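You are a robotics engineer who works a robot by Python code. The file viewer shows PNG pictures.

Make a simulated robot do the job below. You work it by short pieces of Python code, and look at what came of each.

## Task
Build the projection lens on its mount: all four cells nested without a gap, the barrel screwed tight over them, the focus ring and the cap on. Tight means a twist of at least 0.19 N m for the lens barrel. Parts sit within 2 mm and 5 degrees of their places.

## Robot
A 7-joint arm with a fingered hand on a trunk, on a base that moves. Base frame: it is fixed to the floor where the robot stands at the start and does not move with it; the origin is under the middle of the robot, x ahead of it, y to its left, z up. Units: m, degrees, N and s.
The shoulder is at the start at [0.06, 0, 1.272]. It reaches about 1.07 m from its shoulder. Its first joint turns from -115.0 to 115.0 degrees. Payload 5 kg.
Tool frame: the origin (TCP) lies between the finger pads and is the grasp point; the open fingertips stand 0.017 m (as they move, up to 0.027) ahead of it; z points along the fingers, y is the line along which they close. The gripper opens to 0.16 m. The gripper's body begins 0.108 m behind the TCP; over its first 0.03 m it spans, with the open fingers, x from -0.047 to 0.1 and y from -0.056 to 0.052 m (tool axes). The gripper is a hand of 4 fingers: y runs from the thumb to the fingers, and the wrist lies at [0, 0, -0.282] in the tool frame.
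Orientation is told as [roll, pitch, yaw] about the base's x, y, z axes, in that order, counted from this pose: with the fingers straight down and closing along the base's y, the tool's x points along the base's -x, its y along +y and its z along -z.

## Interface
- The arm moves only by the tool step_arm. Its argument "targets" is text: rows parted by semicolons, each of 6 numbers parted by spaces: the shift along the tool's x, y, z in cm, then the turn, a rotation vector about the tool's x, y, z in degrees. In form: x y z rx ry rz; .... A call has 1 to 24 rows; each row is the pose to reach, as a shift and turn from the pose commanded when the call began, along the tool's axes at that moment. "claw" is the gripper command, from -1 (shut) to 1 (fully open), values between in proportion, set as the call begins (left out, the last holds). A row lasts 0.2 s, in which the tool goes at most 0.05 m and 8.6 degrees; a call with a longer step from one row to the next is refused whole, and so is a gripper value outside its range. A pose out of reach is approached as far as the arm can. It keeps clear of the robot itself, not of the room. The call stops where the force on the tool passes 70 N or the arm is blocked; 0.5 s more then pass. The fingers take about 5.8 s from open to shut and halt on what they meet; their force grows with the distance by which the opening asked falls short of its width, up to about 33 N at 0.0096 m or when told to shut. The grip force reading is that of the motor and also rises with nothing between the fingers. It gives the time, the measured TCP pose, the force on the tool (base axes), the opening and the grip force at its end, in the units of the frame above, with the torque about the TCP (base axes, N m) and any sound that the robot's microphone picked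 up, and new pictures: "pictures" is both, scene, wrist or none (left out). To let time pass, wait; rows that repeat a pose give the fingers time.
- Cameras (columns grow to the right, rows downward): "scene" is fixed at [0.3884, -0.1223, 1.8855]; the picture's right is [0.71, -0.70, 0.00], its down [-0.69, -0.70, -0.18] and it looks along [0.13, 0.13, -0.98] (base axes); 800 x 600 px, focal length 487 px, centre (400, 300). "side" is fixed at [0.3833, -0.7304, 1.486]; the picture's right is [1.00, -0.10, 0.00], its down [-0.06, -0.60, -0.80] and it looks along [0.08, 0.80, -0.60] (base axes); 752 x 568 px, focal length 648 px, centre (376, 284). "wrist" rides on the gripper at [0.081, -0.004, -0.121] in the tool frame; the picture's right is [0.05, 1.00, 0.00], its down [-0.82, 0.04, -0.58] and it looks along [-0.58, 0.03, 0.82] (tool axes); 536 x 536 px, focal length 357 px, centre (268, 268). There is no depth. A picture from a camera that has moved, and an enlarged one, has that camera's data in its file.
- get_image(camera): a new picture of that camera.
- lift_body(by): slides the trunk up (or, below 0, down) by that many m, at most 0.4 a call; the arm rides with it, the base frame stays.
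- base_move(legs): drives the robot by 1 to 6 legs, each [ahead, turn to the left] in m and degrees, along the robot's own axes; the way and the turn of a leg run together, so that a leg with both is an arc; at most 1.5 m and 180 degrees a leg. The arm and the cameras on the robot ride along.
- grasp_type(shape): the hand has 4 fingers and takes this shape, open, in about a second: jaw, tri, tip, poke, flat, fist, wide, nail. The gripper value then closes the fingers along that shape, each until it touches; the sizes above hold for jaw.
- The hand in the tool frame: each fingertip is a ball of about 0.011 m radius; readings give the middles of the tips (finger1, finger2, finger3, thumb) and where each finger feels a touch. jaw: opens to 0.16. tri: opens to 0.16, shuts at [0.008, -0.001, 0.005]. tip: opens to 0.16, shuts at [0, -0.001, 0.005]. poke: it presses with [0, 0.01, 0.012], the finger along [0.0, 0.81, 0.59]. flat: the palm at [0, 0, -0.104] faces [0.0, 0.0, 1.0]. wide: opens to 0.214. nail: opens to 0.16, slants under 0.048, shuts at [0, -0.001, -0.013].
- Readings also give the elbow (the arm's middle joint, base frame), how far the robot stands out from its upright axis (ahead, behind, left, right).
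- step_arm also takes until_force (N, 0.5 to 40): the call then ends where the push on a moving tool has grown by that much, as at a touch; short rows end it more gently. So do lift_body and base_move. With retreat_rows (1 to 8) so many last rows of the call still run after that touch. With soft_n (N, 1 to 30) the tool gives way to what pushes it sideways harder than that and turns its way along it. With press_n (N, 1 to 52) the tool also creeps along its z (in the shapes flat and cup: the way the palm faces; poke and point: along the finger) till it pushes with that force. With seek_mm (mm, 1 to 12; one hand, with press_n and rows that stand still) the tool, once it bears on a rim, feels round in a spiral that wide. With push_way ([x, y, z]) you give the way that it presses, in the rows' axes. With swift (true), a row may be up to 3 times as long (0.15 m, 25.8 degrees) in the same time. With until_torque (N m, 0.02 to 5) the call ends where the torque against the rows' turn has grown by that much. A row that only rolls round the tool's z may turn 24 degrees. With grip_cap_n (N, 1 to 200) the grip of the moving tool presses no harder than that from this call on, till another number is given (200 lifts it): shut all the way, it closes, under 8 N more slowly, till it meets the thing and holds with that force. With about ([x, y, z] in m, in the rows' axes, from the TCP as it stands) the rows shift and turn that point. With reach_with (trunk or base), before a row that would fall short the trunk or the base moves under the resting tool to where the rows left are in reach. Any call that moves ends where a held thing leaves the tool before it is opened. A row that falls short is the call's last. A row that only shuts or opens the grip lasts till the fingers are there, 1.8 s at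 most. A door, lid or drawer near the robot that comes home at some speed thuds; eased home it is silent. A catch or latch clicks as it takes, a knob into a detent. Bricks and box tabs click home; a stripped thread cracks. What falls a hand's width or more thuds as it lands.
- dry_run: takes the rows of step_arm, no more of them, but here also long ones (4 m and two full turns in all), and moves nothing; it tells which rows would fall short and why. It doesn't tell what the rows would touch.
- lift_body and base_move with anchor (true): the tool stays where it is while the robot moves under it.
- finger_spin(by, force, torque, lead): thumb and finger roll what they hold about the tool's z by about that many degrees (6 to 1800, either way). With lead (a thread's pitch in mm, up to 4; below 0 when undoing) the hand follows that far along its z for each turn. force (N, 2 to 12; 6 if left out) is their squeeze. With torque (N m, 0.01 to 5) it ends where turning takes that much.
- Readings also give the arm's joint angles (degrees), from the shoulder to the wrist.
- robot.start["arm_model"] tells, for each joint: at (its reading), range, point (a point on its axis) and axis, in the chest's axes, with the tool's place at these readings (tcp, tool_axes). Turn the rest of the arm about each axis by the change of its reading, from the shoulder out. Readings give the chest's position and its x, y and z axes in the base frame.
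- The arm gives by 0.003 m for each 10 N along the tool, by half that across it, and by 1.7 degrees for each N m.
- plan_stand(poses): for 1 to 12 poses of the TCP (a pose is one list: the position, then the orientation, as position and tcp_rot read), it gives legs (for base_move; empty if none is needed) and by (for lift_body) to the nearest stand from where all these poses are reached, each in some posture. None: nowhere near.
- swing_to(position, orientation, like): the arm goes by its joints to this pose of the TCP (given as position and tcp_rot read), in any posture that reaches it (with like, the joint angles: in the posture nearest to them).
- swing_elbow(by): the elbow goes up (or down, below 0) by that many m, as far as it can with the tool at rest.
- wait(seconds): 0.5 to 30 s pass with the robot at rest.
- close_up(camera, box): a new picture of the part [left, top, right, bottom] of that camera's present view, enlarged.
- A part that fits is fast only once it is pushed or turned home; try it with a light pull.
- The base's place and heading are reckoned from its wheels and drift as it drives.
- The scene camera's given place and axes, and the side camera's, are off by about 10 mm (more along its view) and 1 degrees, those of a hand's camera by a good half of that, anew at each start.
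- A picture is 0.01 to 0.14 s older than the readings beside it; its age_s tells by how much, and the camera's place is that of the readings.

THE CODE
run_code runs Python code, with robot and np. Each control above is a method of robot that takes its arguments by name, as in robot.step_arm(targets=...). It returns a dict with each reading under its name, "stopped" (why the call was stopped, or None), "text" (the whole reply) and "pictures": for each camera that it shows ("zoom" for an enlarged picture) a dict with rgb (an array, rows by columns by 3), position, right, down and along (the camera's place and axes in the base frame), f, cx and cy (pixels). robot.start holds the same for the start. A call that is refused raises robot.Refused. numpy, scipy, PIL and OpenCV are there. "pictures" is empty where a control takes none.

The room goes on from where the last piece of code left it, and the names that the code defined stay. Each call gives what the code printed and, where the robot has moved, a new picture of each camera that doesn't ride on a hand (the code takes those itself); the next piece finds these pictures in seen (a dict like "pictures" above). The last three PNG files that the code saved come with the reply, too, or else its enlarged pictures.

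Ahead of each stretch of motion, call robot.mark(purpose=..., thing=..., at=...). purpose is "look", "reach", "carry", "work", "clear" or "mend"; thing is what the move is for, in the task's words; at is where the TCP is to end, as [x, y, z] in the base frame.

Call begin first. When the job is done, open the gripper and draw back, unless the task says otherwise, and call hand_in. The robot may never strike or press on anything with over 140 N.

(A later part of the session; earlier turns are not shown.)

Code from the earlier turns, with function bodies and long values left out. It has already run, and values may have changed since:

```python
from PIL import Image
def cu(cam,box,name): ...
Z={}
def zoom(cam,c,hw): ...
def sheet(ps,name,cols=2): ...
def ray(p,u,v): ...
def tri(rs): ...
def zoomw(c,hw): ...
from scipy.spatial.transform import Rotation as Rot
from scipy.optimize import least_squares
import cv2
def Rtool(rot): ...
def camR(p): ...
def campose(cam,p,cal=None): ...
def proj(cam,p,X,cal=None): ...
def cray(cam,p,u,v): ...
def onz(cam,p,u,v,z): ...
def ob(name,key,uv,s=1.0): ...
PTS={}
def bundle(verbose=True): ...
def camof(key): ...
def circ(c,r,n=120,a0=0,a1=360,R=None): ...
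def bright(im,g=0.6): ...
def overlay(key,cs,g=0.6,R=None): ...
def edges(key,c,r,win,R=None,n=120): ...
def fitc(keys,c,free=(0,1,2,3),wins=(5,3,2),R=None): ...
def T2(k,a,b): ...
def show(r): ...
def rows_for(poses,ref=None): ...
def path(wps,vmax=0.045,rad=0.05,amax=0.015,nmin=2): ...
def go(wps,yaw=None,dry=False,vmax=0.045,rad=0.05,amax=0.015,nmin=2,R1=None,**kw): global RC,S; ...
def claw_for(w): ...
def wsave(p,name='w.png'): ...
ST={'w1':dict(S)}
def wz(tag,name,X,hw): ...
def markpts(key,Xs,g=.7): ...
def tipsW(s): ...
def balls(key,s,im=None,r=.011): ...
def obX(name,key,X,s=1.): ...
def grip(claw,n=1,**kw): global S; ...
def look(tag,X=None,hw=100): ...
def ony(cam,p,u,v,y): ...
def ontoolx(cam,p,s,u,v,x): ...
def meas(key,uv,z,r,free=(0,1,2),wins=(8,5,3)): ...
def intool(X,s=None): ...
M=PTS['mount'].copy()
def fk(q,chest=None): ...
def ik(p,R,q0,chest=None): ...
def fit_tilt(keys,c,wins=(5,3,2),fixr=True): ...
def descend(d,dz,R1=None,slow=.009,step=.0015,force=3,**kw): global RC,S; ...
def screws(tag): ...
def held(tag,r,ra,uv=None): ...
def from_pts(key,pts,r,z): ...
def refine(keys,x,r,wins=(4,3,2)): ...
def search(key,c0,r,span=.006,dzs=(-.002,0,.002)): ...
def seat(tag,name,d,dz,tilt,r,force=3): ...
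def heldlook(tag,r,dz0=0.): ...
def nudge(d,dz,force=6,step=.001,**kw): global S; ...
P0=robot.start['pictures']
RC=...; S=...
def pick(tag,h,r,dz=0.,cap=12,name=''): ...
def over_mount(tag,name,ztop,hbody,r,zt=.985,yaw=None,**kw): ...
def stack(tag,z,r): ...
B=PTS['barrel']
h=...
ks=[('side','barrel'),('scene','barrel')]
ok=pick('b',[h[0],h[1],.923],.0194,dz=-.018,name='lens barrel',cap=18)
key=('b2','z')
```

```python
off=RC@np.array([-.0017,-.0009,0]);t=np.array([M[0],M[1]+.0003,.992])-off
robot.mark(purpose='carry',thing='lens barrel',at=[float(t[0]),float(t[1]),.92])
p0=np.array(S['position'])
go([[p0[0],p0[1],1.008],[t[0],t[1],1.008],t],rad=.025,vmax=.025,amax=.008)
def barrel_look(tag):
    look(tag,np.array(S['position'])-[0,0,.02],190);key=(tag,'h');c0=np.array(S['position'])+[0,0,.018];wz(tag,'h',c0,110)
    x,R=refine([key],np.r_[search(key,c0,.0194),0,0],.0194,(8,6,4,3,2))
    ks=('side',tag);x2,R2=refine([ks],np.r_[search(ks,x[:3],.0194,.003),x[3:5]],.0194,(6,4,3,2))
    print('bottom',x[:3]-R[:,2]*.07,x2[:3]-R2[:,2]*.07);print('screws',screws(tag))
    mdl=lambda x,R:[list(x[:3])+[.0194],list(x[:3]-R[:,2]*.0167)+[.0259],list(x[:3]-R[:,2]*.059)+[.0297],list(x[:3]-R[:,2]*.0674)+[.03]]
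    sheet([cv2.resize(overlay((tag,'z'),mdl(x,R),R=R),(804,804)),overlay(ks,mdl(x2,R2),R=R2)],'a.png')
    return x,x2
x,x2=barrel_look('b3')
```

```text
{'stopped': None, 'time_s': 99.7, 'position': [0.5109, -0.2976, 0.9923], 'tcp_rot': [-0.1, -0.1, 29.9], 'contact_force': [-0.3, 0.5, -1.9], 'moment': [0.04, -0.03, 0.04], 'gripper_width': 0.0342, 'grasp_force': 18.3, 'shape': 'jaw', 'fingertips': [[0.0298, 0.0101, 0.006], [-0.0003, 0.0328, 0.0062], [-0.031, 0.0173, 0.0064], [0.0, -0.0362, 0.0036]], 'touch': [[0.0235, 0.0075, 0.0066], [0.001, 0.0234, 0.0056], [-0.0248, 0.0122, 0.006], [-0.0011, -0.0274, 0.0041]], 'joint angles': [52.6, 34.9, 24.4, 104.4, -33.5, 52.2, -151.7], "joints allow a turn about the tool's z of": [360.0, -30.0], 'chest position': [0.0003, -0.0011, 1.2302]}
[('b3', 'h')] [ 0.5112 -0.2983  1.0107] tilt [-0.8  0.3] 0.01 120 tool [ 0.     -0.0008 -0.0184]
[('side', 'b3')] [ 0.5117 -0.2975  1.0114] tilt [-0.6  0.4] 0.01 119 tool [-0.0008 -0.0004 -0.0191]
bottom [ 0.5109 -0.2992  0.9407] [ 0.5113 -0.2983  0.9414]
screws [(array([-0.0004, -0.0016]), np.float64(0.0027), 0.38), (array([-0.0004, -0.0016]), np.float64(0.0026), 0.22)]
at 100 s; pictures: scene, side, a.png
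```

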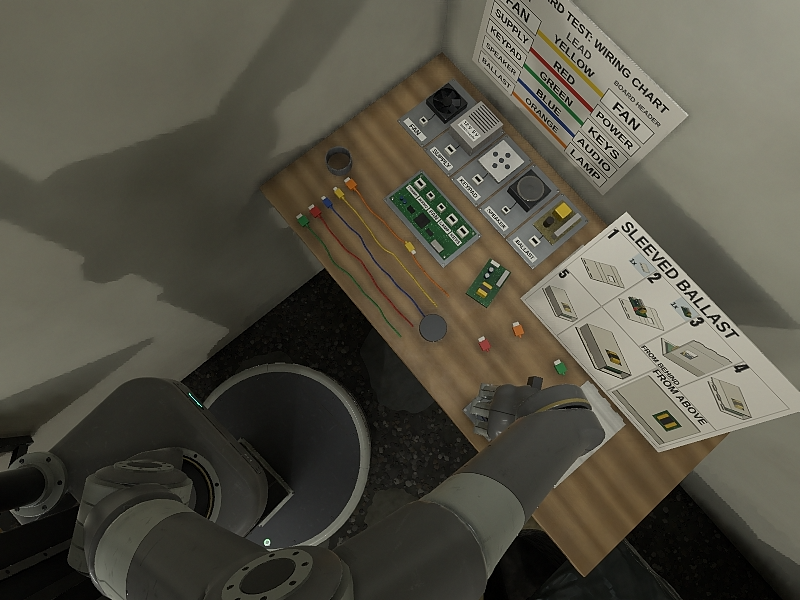

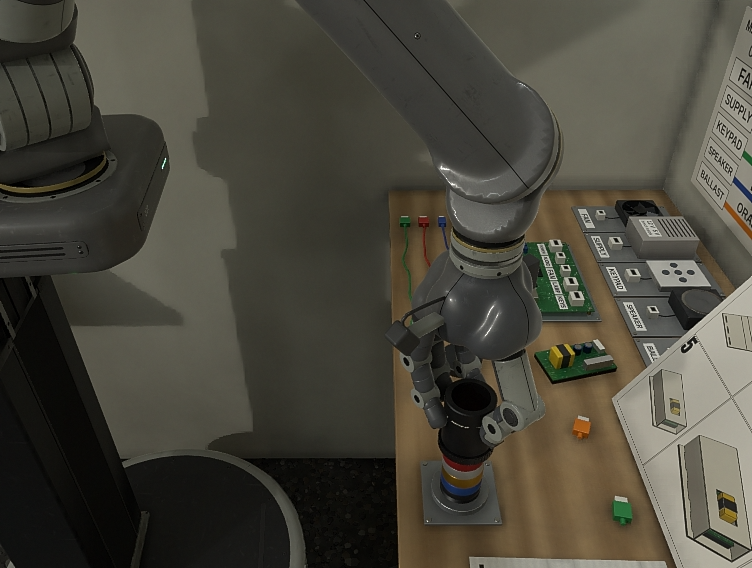

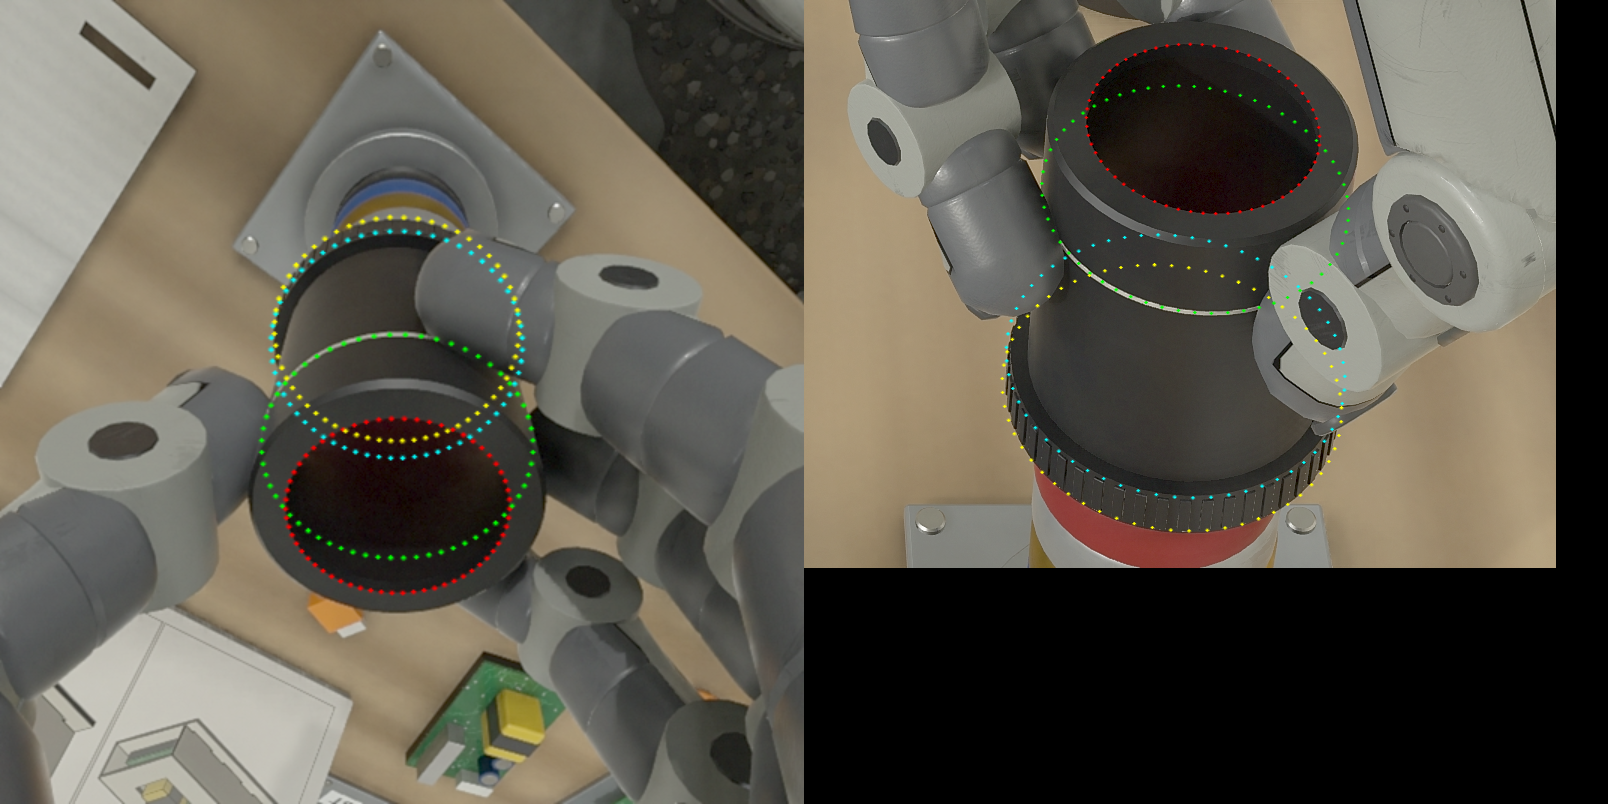

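```python
p0=np.array(S['position']);d=np.array([-.0004,.001,0]);R1=Rot.from_rotvec(np.radians([.45,-.1,0])).as_matrix()@RC
zs=[.002,.005,.007,.009,.011,.013,.016,.02,.025,.03,.035,.04,.045,.05,.055,.059,.062,.065,.068,.07,.072,.074,.076,.078]
robot.mark(purpose='carry',thing='lens barrel',at=(p0+d-[0,0,.073]).round(4).tolist())
S=robot.step_arm(targets=rows_for([(p0+d-[0,0,z],R1) for z in zs],RC),until_force=6);RC=R1;show(S)
x,x2=barrel_look('b4')
```

```text
{'stopped': "stopped in row 15: the force on the tool changed by as much as was asked; the commanded pose now lies on the row's line, as far along as the tool got", 'time_s': 103.3, 'position': [0.5105, -0.2952, 0.9474], 'tcp_rot': [0.4, -0.3, 30.0], 'contact_force': [0.9, -0.7, 1.6], 'moment': [-0.11, -0.04, -0.03], 'gripper_width': 0.0341, 'grasp_force': 18.3, 'shape': 'jaw', 'fingertips': [[0.0303, 0.0113, 0.0066], [-0.0003, 0.0328, 0.0062], [-0.031, 0.0173, 0.0064], [0.0006, -0.0355, 0.0039]], 'touch': [[0.0234, 0.0069, 0.0062], [0.0008, 0.0242, 0.0064], [-0.0243, 0.0114, 0.0066], [-0.0012, -0.0271, 0.0041]], 'joint angles': [51.5, 39.4, 22.8, 104.9, -34.1, 46.7, -148.6], "joints allow a turn about the tool's z of": [360.0, -40.0], 'chest position': [0.0001, -0.0011, 1.2302], 'stopped in row 15': "the force on the tool changed by as much as was asked; the commanded pose now lies on the row's line, as far along as the tool got"}
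[('b4', 'h')] [ 0.5098 -0.2954  0.9664] tilt [-0.5 -0.1] 0.01 120 tool [ 0.0006  0.0003 -0.019 ]
[('side', 'b4')] [ 0.5112 -0.2951  0.966 ] tilt [-0.4  0.2] 0.01 120 tool [-0.0007 -0.0002 -0.0186]
bottom [ 0.51   -0.2961  0.8964] [ 0.511  -0.2956  0.896 ]
screws [(array([-0.001 , -0.0009]), np.float64(0.0026), 0.05), (array([-0.0015, -0.001 ]), np.float64(0.0025), 0.36)]
at 103 s; pictures: scene, side, a.png
```

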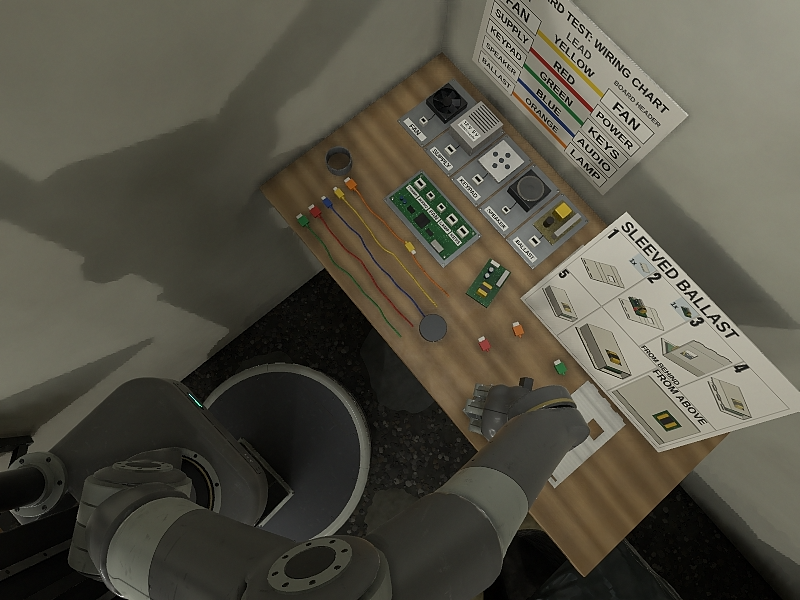

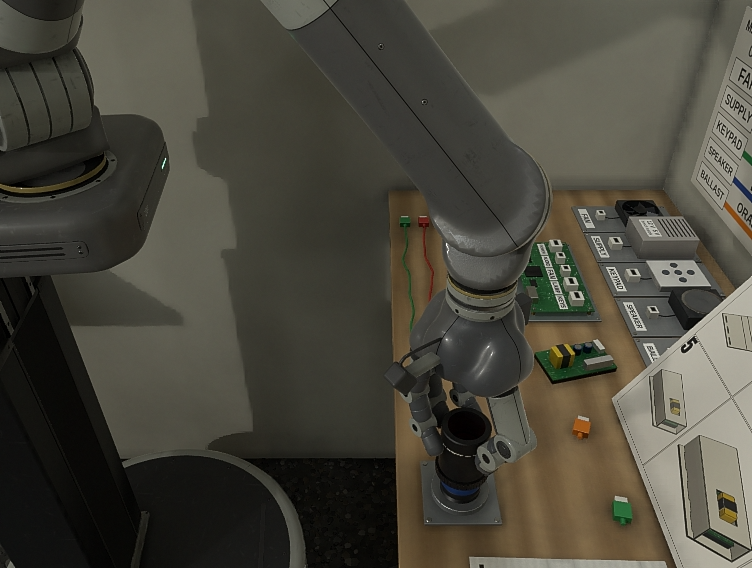

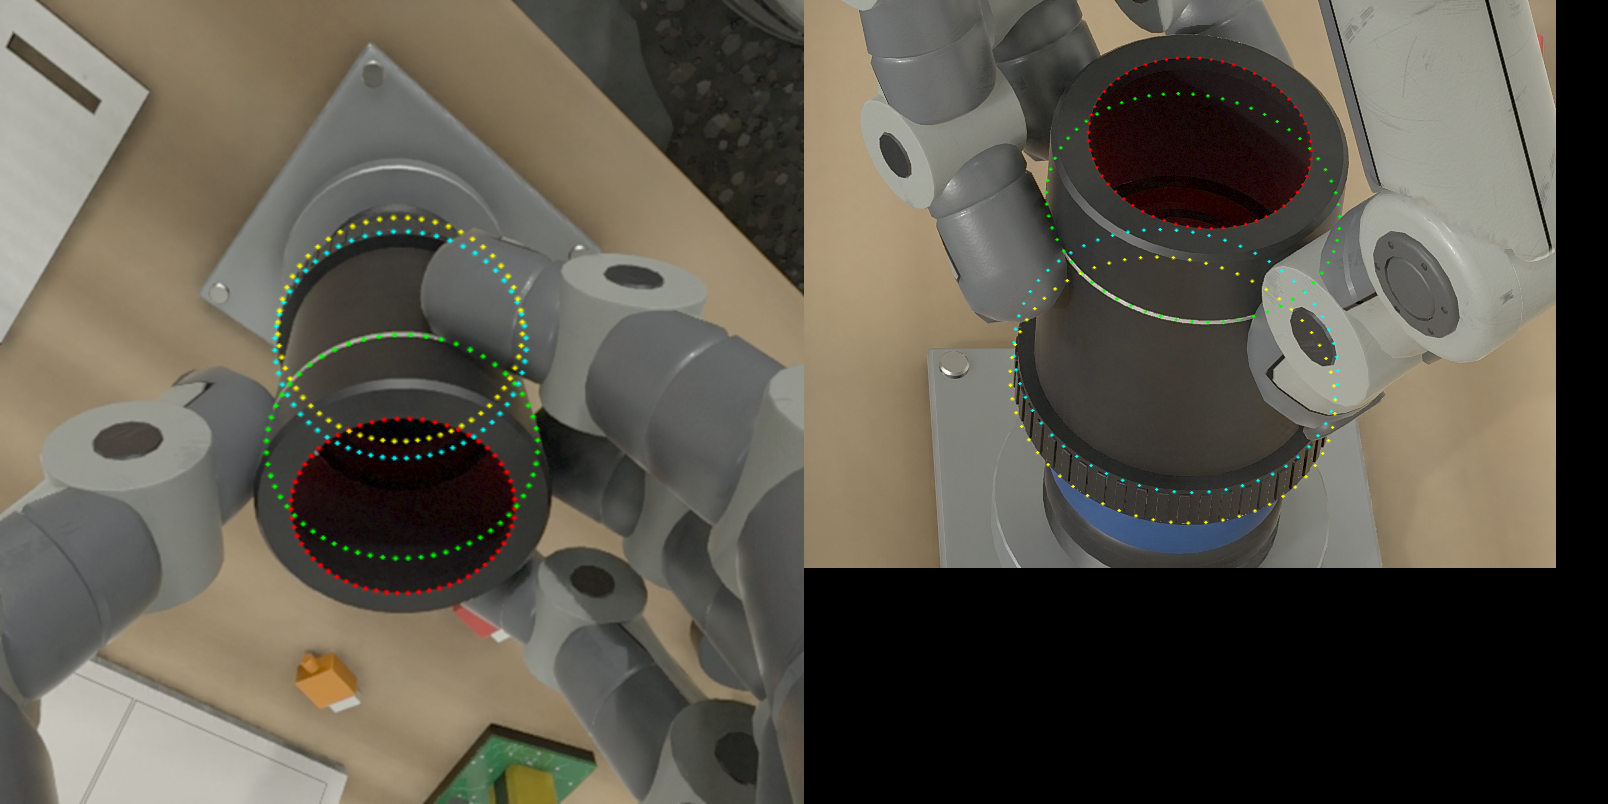

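```python
p0=np.array(S['position']);d=np.array([.0002,-.0013,0]);R1=Rot.from_rotvec(np.radians([.1,0,0])).as_matrix()@RC
zs=[.0005,.002,.004,.006,.009,.012,.015,.018,.021,.023,.025,.027,.029,.031,.033]
robot.mark(purpose='carry',thing='lens barrel',at=(p0+d-[0,0,.028]).round(4).tolist())
S=robot.step_arm(targets=rows_for([(p0+d-[0,0,z],R1) for z in zs],RC),until_force=6);RC=R1;show(S)
x,x2=barrel_look('b5')
```

```text
{'stopped': "stopped in row 14: the force on the tool changed by as much as was asked; the commanded pose now lies on the row's line, as far along as the tool got", 'time_s': 106.6, 'position': [0.51, -0.2973, 0.9213], 'tcp_rot': [0.4, -0.3, 30.0], 'contact_force': [0.6, -0.5, 0.4], 'moment': [-0.04, 0.02, -0.01], 'gripper_width': 0.0346, 'grasp_force': 17.9, 'shape': 'jaw', 'fingertips': [[0.0294, 0.0102, 0.0064], [0.001, 0.0318, 0.0063], [-0.031, 0.0173, 0.0064], [0.0004, -0.0373, 0.004]], 'touch': [[0.0227, 0.0083, 0.0055], [0.0008, 0.0242, 0.006], [-0.0238, 0.0113, 0.0064], [-0.0005, -0.0273, 0.0044]], 'joint angles': [50.8, 42.4, 21.7, 104.4, -34.7, 44.1, -147.0], "joints allow a turn about the tool's z of": [360.0, -40.0], 'chest position': [0.0002, -0.0011, 1.2302], 'stopped in row 14': "the force on the tool changed by as much as was asked; the commanded pose now lies on the row's line, as far along as the tool got"}
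[('b5', 'h')] [ 0.5115 -0.2977  0.9379] tilt [-0.   0.1] 0.03 117 tool [-0.0012 -0.001  -0.0166]
[('side', 'b5')] [ 0.5113 -0.2968  0.9395] tilt [0.3 0.3] 0.02 118 tool [-0.0015 -0.0001 -0.0182]
bottom [ 0.5114 -0.2977  0.8679] [ 0.511  -0.2965  0.8695]
screws [(array([ 0.0002, -0.0012]), np.float64(0.0027), 0.64), (array([-0.0018, -0.0011]), np.float64(0.0024), 0.68)]
at 107 s; pictures: scene, side, a.png
```

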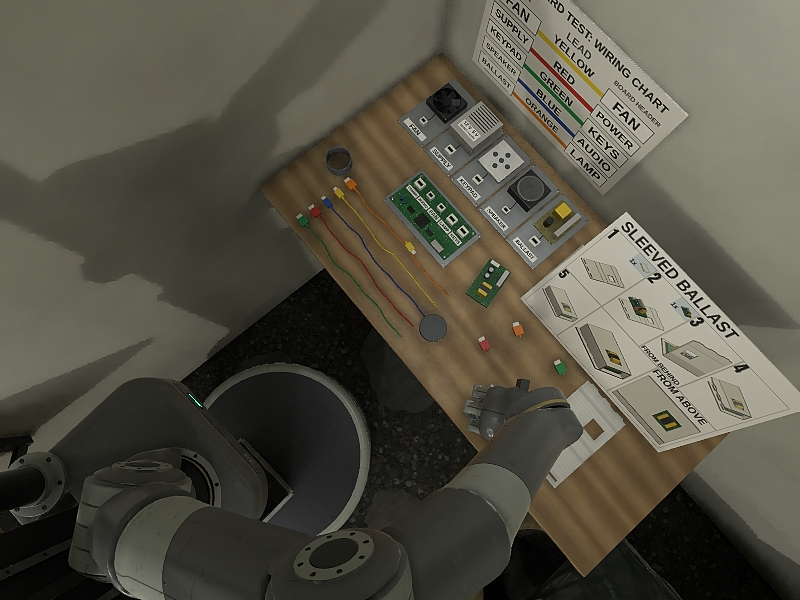

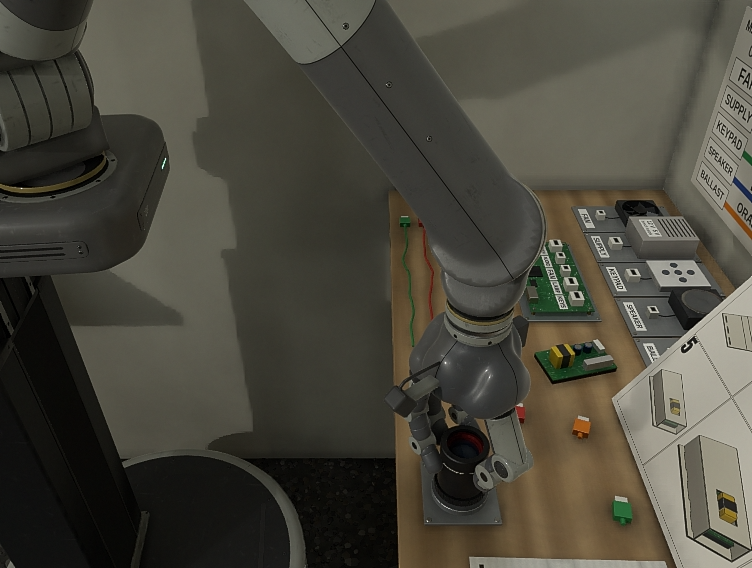

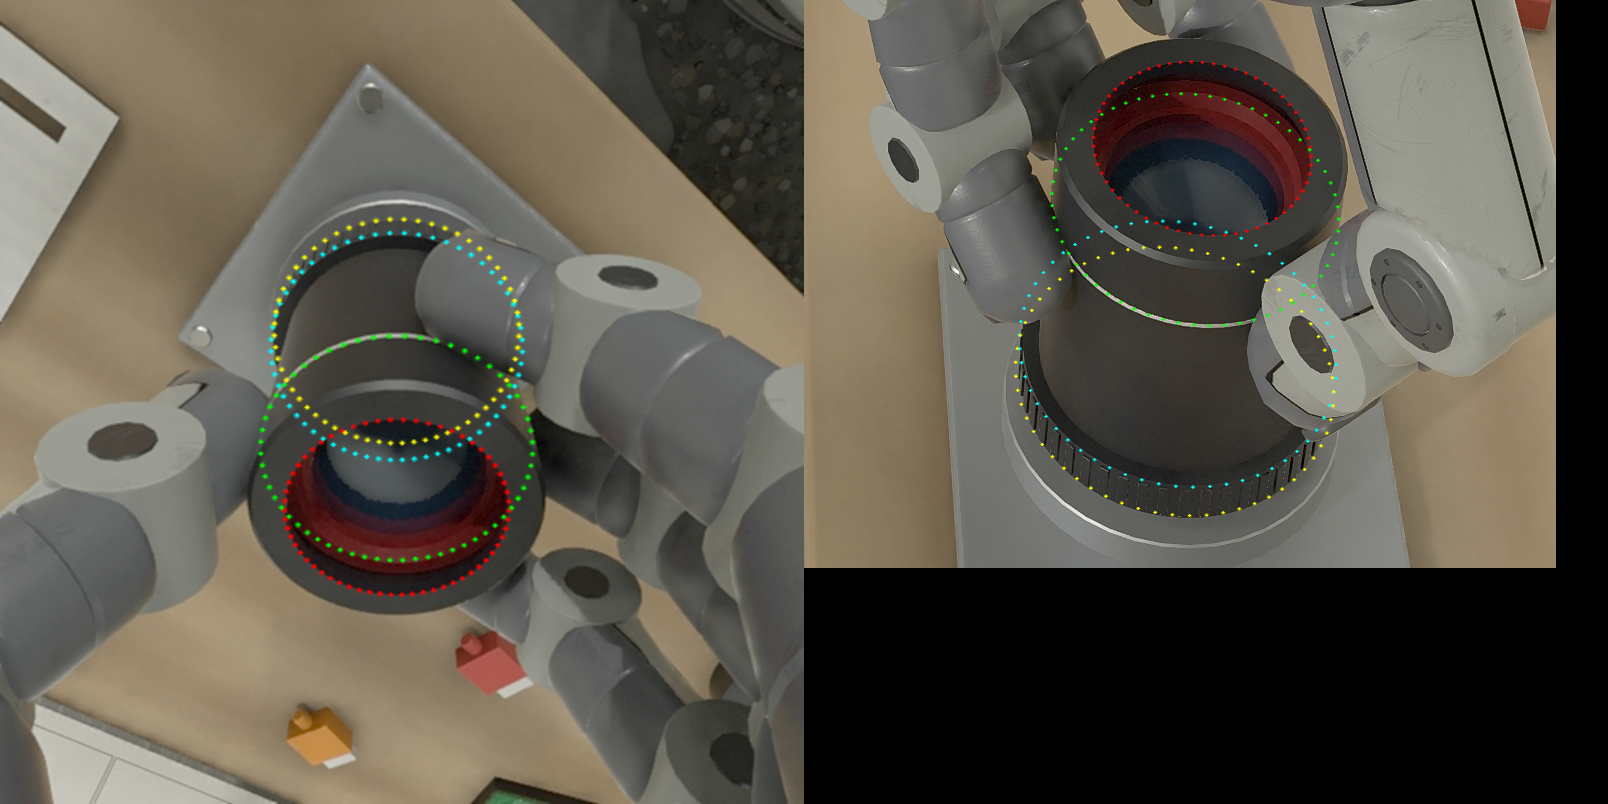

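```python
def turn(step,n,tq,press=3,about=(-.001,-.0005,0),**kw):
    global S,RC
    ax=Rtool(S['tcp_rot']).T@np.array([0,0,-1.])
    t='; '.join('0 0 0 %.3f %.3f %.3f'%tuple(ax*step*i) for i in range(1,n+1))
    if press: kw['press_n']=press
    S=robot.step_arm(targets=t,until_torque=tq,about=list(about),**kw);RC=Rtool(S['tcp_rot']);show(S)
robot.mark(purpose='work',thing='lens barrel',at=[.511,-.2967,.918])
turn(7.4,24,.15)
x,x2=barrel_look('b6')
```

```text
{'stopped': None, 'time_s': 111.8, 'position': [0.5129, -0.2969, 0.9198], 'tcp_rot': [0.9, 0.0, -147.8], 'contact_force': [3.4, -4.0, 1.7], 'moment': [-0.05, -0.06, 0.05], 'gripper_width': 0.0351, 'grasp_force': 17.7, 'shape': 'jaw', 'fingertips': [[0.0304, 0.0113, 0.0064], [-0.0005, 0.0329, 0.0059], [-0.0297, 0.0178, 0.005], [-0.0004, -0.0362, 0.0028]], 'touch': [[0.0226, 0.007, 0.0055], [0.001, 0.0253, 0.0063], [-0.0243, 0.0126, 0.0068], [-0.0014, -0.0258, 0.0028]], 'joint angles': [17.1, 41.9, -20.1, 104.9, 11.3, 42.1, -3.6], "joints allow a turn about the tool's z of": [240.0, -220.0], 'chest position': [0.0003, -0.0012, 1.2302]}
[('b6', 'h')] [ 0.5127 -0.2969  0.9379] tilt [-0.1 -0.3] 0.02 119 tool [-0.0002  0.0002 -0.0181]
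[('side', 'b6')] [ 0.511  -0.2979  0.9402] tilt [0.1 0.1] 0.13 72 tool [-0.0021  0.0002 -0.0204]
bottom [ 0.513  -0.297   0.8679] [ 0.511  -0.2978  0.8702]
screws [(array([0.0008, 0.0016]), np.float64(0.0081), 0.6), (array([0.0024, 0.0005]), np.float64(0.0034), 1.26)]
at 112 s; pictures: scene, side, a.png
```

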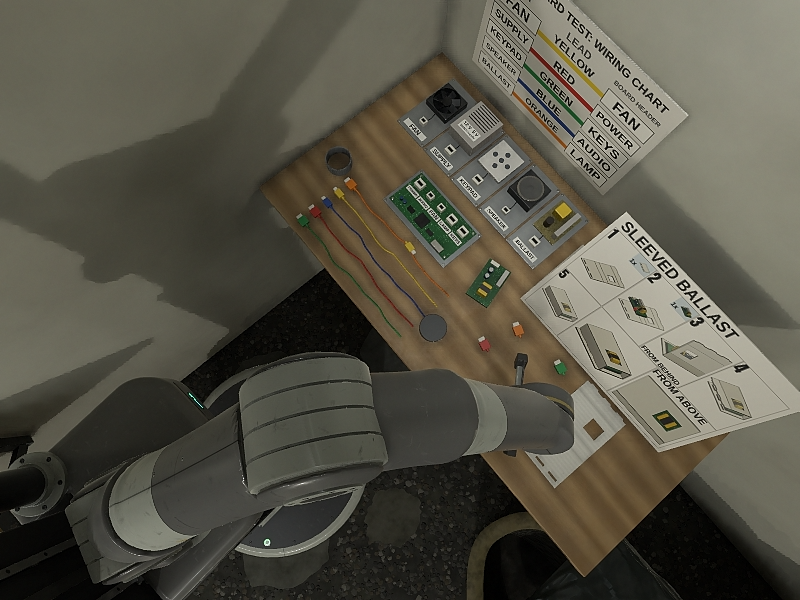

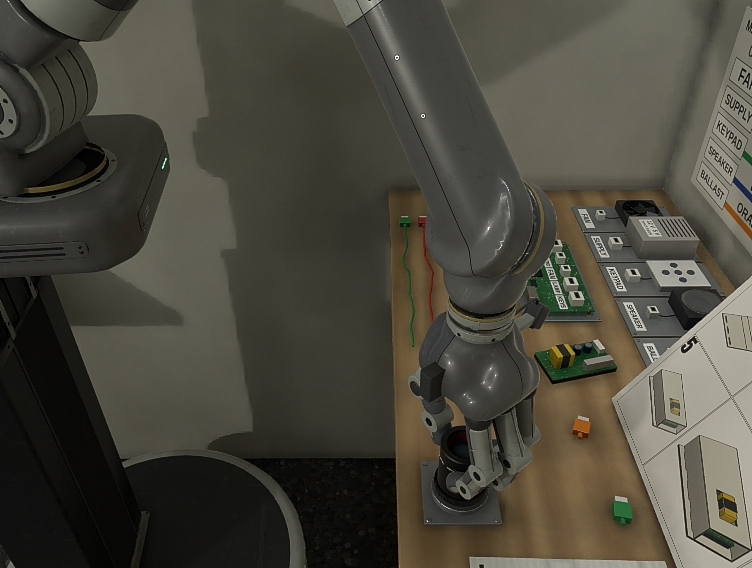

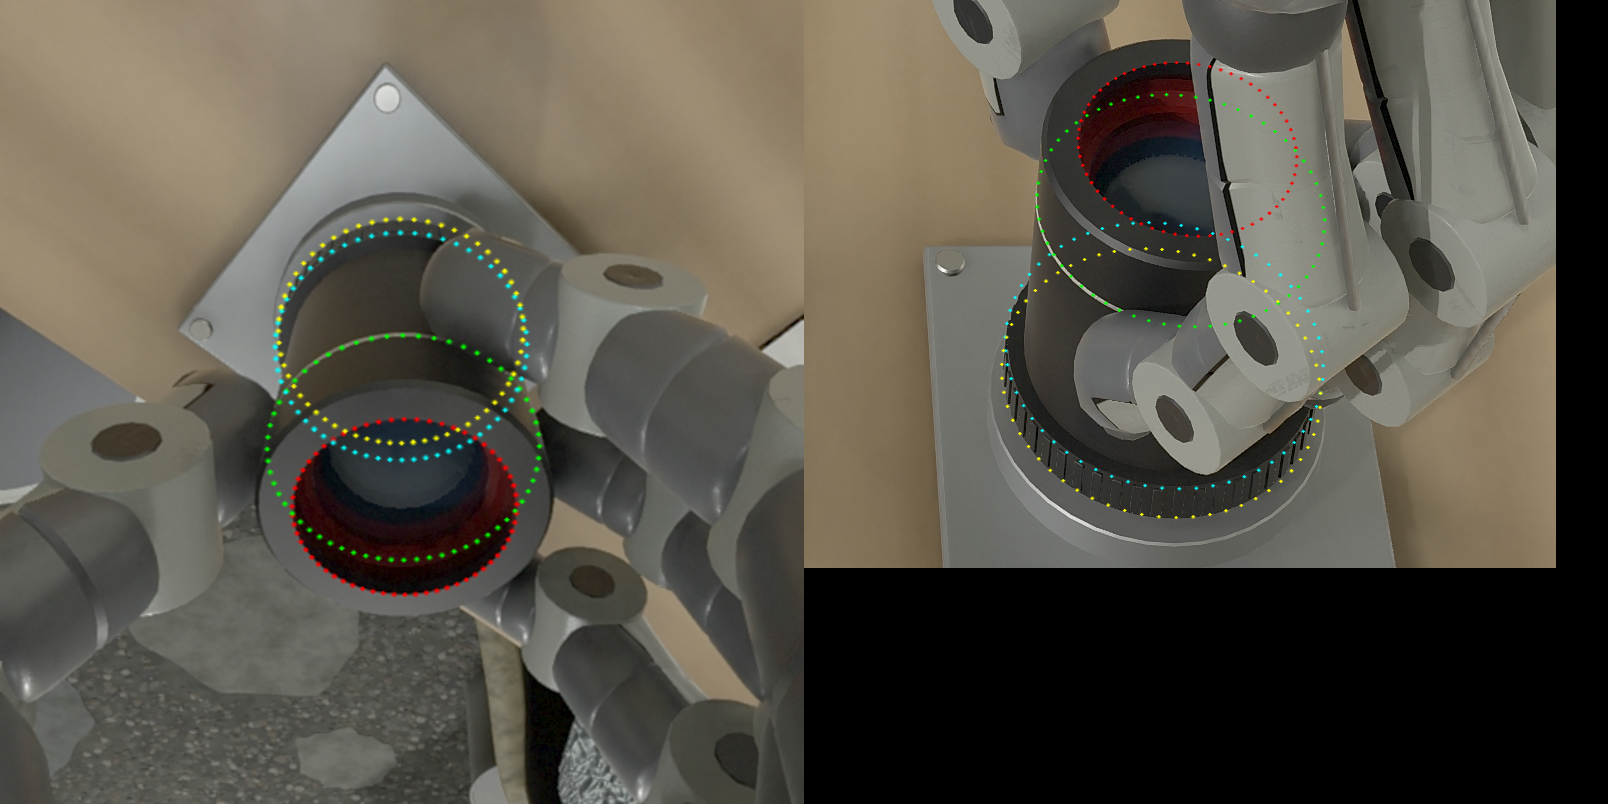

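```python
for tg in('b5','b6'):
    print(tg,fitc([('side',tg)],[.5112,-.2968,.939,.0194],free=(0,2),wins=(5,3,2)))
    key=(tg,'h');s=ST[tg]
    xt,R=refine([key],np.r_[search(key,np.array(s['position'])+[0,0,.018],.0194),0,0],.0194)
ims=[cv2.resize(bright(Z[tg,'h']['rgb'],.45),(804,804),interpolation=cv2.INTER_CUBIC) for tg in('b5','b6')]
sheet(ims,'a.png')
sheet([bright(Z['side',tg]['rgb'],.45) for tg in('b5','b6')],'b.png')
```

```text
b5 (array([ 0.5113, -0.2968,  0.9395,  0.0194]), 0.25, 116)
[('b5', 'h')] [ 0.5115 -0.2977  0.938 ] tilt [-0.   0.1] 0.05 117 tool [-0.0016  0.0002 -0.0182]
b6 (array([ 0.5113, -0.2968,  0.9388,  0.0194]), 0.21, 72)
[('b6', 'h')] [ 0.5127 -0.2969  0.9379] tilt [-0.1 -0.2] 0.01 119 tool [-0.0002  0.0002 -0.0181]
at 112 s; pictures: a.png, b.png
```

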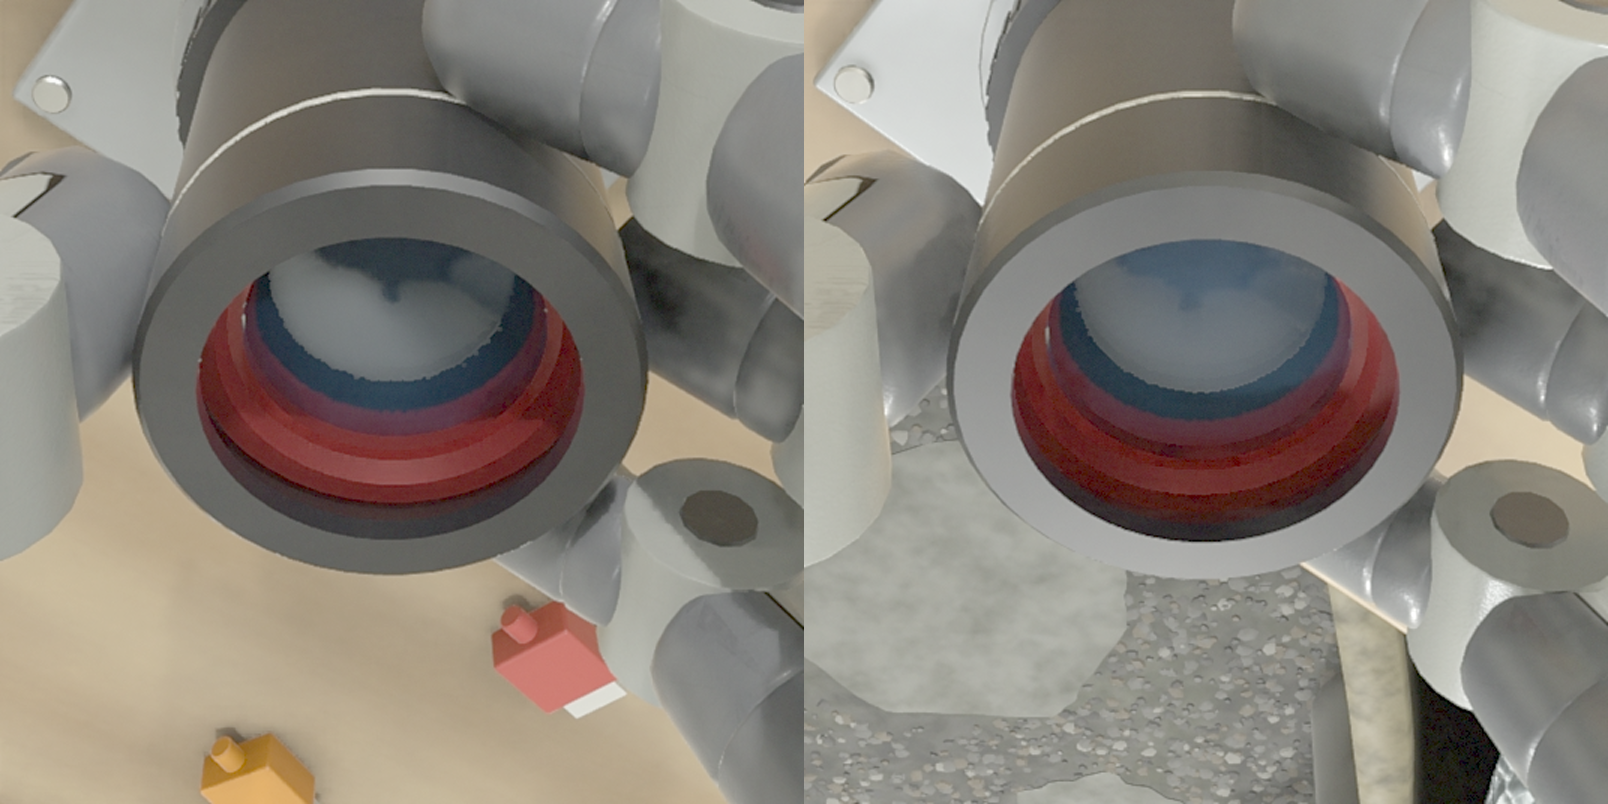

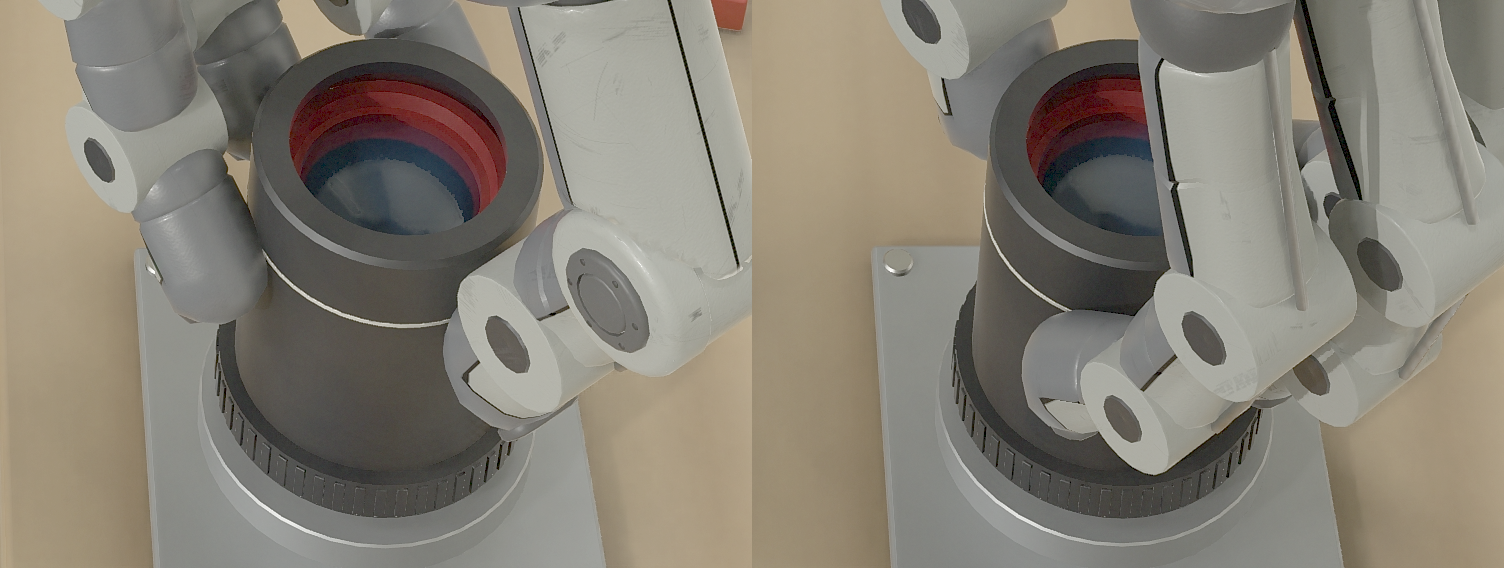

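```python
def turn(step,n,tq,press=3,about=(-.0007,-.0004,0),relieve=.00018,**kw):
    global S,RC
    R=Rtool(S['tcp_rot']);ax=R.T@np.array([0,0,-1.]);F=np.array(S['contact_force'])*[1,1,0]
    d=R.T@F*relieve*100 if np.linalg.norm(F)>1.8 else np.zeros(3)
    t='; '.join('%.3f %.3f %.3f %.3f %.3f %.3f'%(*(d*min(1,i/3)),*(ax*step*i)) for i in range(1,n+1))
    if press: kw['press_n']=press
    S=robot.step_arm(targets=t,until_torque=tq,about=list(about),**kw);RC=Rtool(S['tcp_rot']);show(S)
turn(7.0,24,.15)
x,x2=barrel_look('b7')
print(fitc([('side','b7')],[.5112,-.2968,.938,.0194],free=(0,2),wins=(5,3,2)))
```

```text
{'stopped': None, 'time_s': 117.0, 'position': [0.5102, -0.2973, 0.9187], 'tcp_rot': [1.2, 0.0, 44.0], 'contact_force': [-0.6, -3.0, 3.3], 'moment': [-0.1, -0.01, 0.04], 'gripper_width': 0.0349, 'grasp_force': 17.9, 'shape': 'jaw', 'fingertips': [[0.0293, 0.0099, 0.0074], [0.0005, 0.0324, 0.0054], [-0.0305, 0.0155, 0.0052], [-0.0003, -0.0369, 0.0027]], 'touch': [[0.0232, 0.0073, 0.0067], [0.0009, 0.0242, 0.0054], [-0.0235, 0.0117, 0.0057], [-0.0017, -0.0271, 0.0031]], 'joint angles': [-9.7, 61.3, -59.9, 103.4, 44.8, 68.4, 129.3], "joints allow a turn about the tool's z of": [80.0, -360.0], 'chest position': [-0.0001, -0.0011, 1.2302]}
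[('b7', 'h')] [ 0.5122 -0.2988  0.9383] tilt [-0.1  0.1] 0.03 114 tool [-0.0004 -0.0021 -0.0197]
[('side', 'b7')] [ 0.5113 -0.2971  0.9384] tilt [0.3 0.4] 0.02 116 tool [-0.0009 -0.0002 -0.0197]
bottom [ 0.5121 -0.2989  0.8683] [ 0.5108 -0.2968  0.8684]
screws [(array([-0.0006, -0.0006]), np.float64(0.0035), 1.15), (array([-0.0031,  0.0066]), np.float64(0.0093), 1.26)]
(array([ 0.5113, -0.2968,  0.9381,  0.0194]), 0.24, 115)
at 117 s; pictures: scene, side, a.png
```

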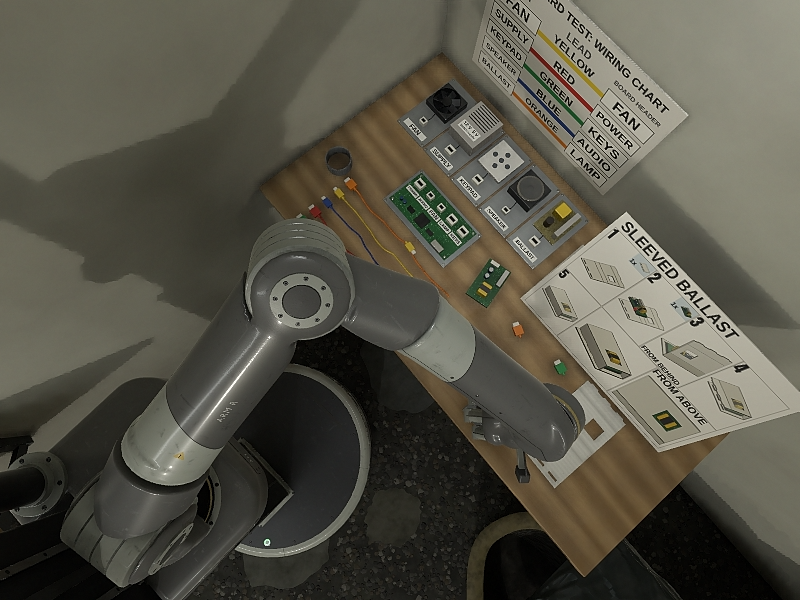

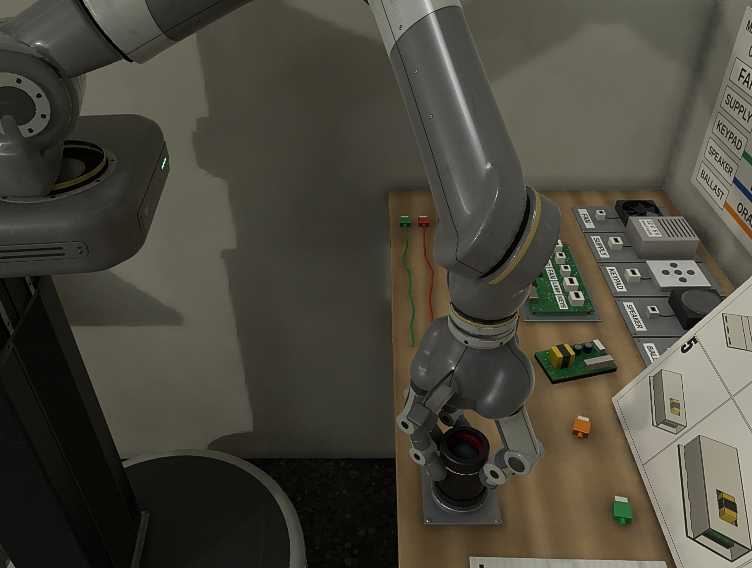

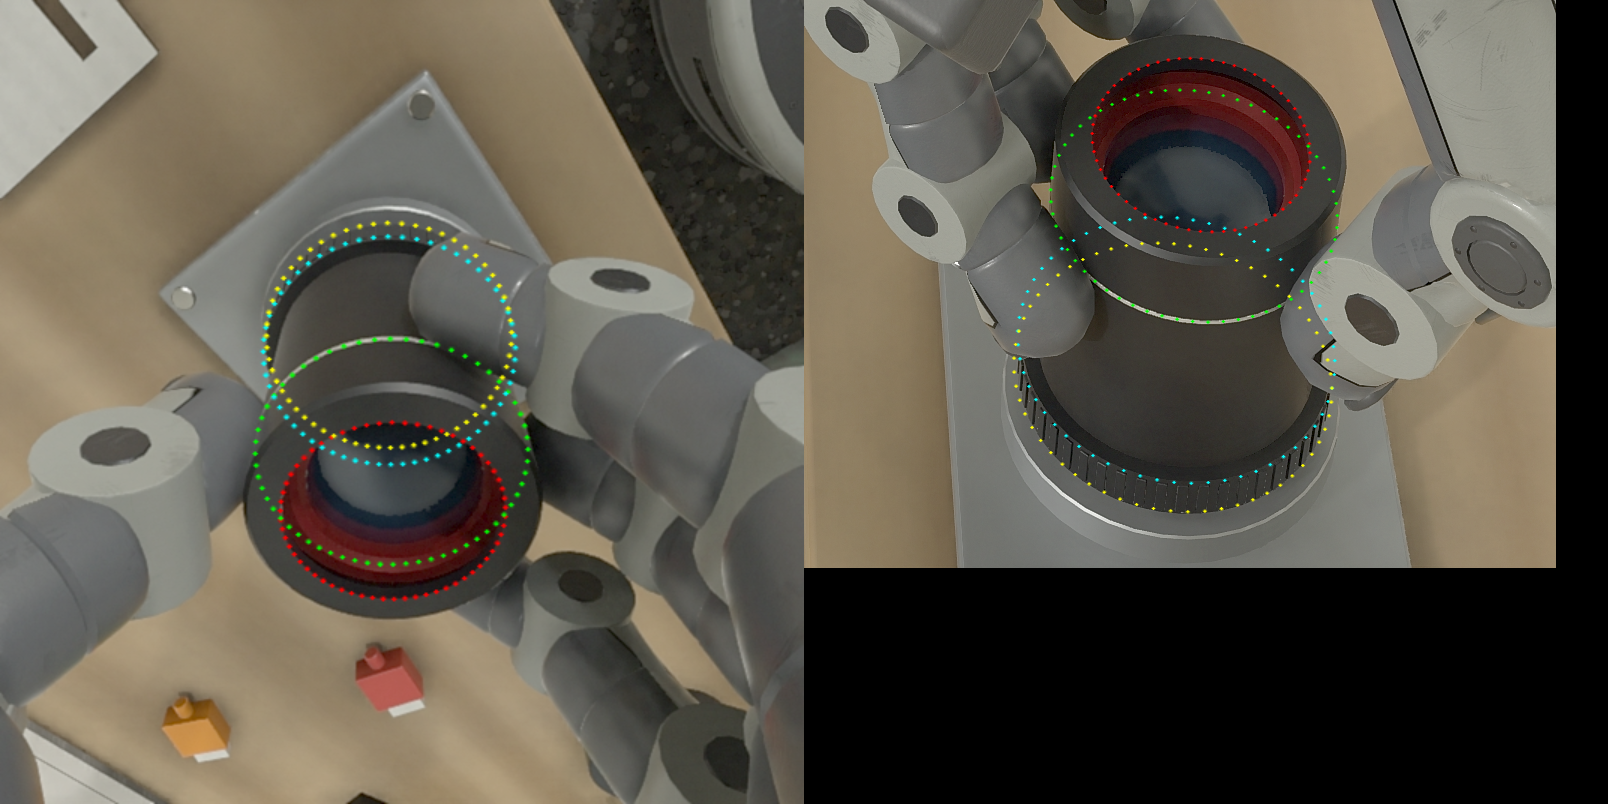

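```python
key=('b7','lip');X=x[:3]+Rtool(S['tcp_rot'])@np.array([-.015,0,.004]);wz('b7','lip',X,48)
sheet([cv2.resize(bright(Z[key]['rgb'],.45),(804,804),interpolation=cv2.INTER_CUBIC),cv2.resize(overlay(key,[list(x[:3]-[0,0,d])+[.0194] for d in(0,.002,.003,.004,.005)],g=.45),(804,804),interpolation=cv2.INTER_CUBIC)],'a.png')
print(S['elbow'])
```

```text
[0.4091, 0.0263, 1.4003]
at 117 s; pictures: a.png
```

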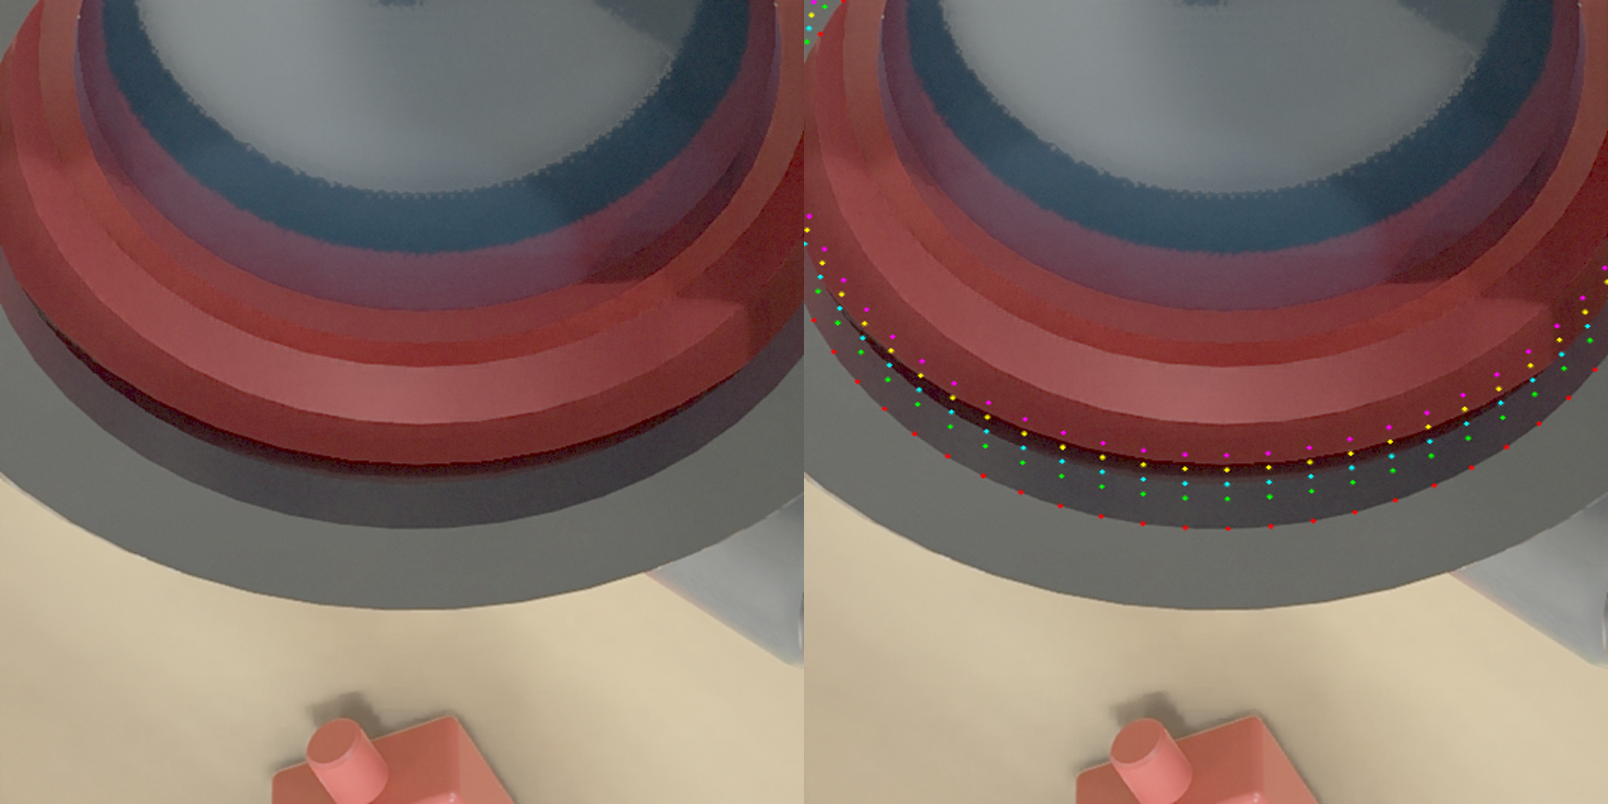

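```python
robot.mark(purpose='work',thing='lens barrel',at=[.511,-.2967,.918])
grip(claw_for(.066))
if not S.get('touch'):
    p0=np.array(S['position']);Rn=Rtool(S['tcp_rot'])
    angs=np.cumsum([8,16]+[22.5]*13+[15,9])
    rows=['0 0 0 0 0 %.2f'%-a for a in angs]
    R1=Rtool([0,0,S['tcp_rot'][2]+angs[-1]+4-360])
    rows.append(rows_for([(np.array([.5111,-.2970,.919]),R1)],Rn))
    S=robot.step_arm(targets='; '.join(rows));RC=R1;show(S)
    x,x2=barrel_look('b8')
```

```text
{'stopped': None, 'time_s': 119.3, 'position': [0.5103, -0.2973, 0.9186], 'tcp_rot': [1.2, 0.0, 44.0], 'contact_force': [-0.5, -0.6, -0.3], 'mean force': [-0.22, -0.23, 0.66], 'moment': [-0.01, 0.01, 0.0], 'gripper_width': 0.0672, 'grasp_force': 0.1, 'shape': 'jaw', 'fingertips': [[0.0304, 0.0434, 0.007], [-0.0003, 0.0441, 0.0059], [-0.0295, 0.0435, 0.0062], [-0.0007, -0.0472, 0.0045]], 'joint angles': [-9.7, 61.3, -59.9, 103.4, 44.8, 68.4, 129.3], "joints allow a turn about the tool's z of": [80.0, -360.0], 'chest position': [0.0002, -0.001, 1.2302]}
{'stopped': None, 'time_s': 123.3, 'position': [0.5102, -0.2951, 0.9163], 'tcp_rot': [0.1, 0.2, 28.9], 'contact_force': [0.5, 0.1, -0.4], 'moment': [-0.01, 0.01, 0.02], 'gripper_width': 0.0668, 'grasp_force': 0.0, 'shape': 'jaw', 'fingertips': [[0.0304, 0.0434, 0.007], [-0.0003, 0.0441, 0.0059], [-0.0302, 0.0448, 0.0059], [0.0002, -0.0463, 0.0046]], 'joint angles': [50.7, 42.9, 22.2, 104.2, -36.5, 44.1, -144.4], "joints allow a turn about the tool's z of": [360.0, -40.0], 'chest position': [0.0, -0.0012, 1.2302]}
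[('b8', 'h')] [ 0.5113 -0.2965  0.9382] tilt [-0.2  0. ] 0.03 117 tool [-0.0002 -0.0017 -0.0219]
[('side', 'b8')] [ 0.5113 -0.297   0.9383] tilt [0.3 0.3] 0.02 118 tool [ 0.     -0.0021 -0.022 ]
bottom [ 0.5113 -0.2967  0.8682] [ 0.5109 -0.2967  0.8683]
screws [(array([ 0.0006, -0.0003]), np.float64(0.0028), 0.51), (array([ 0.    , -0.0004]), np.float64(0.003), 0.51)]
at 123 s; pictures: scene, side, a.png
```

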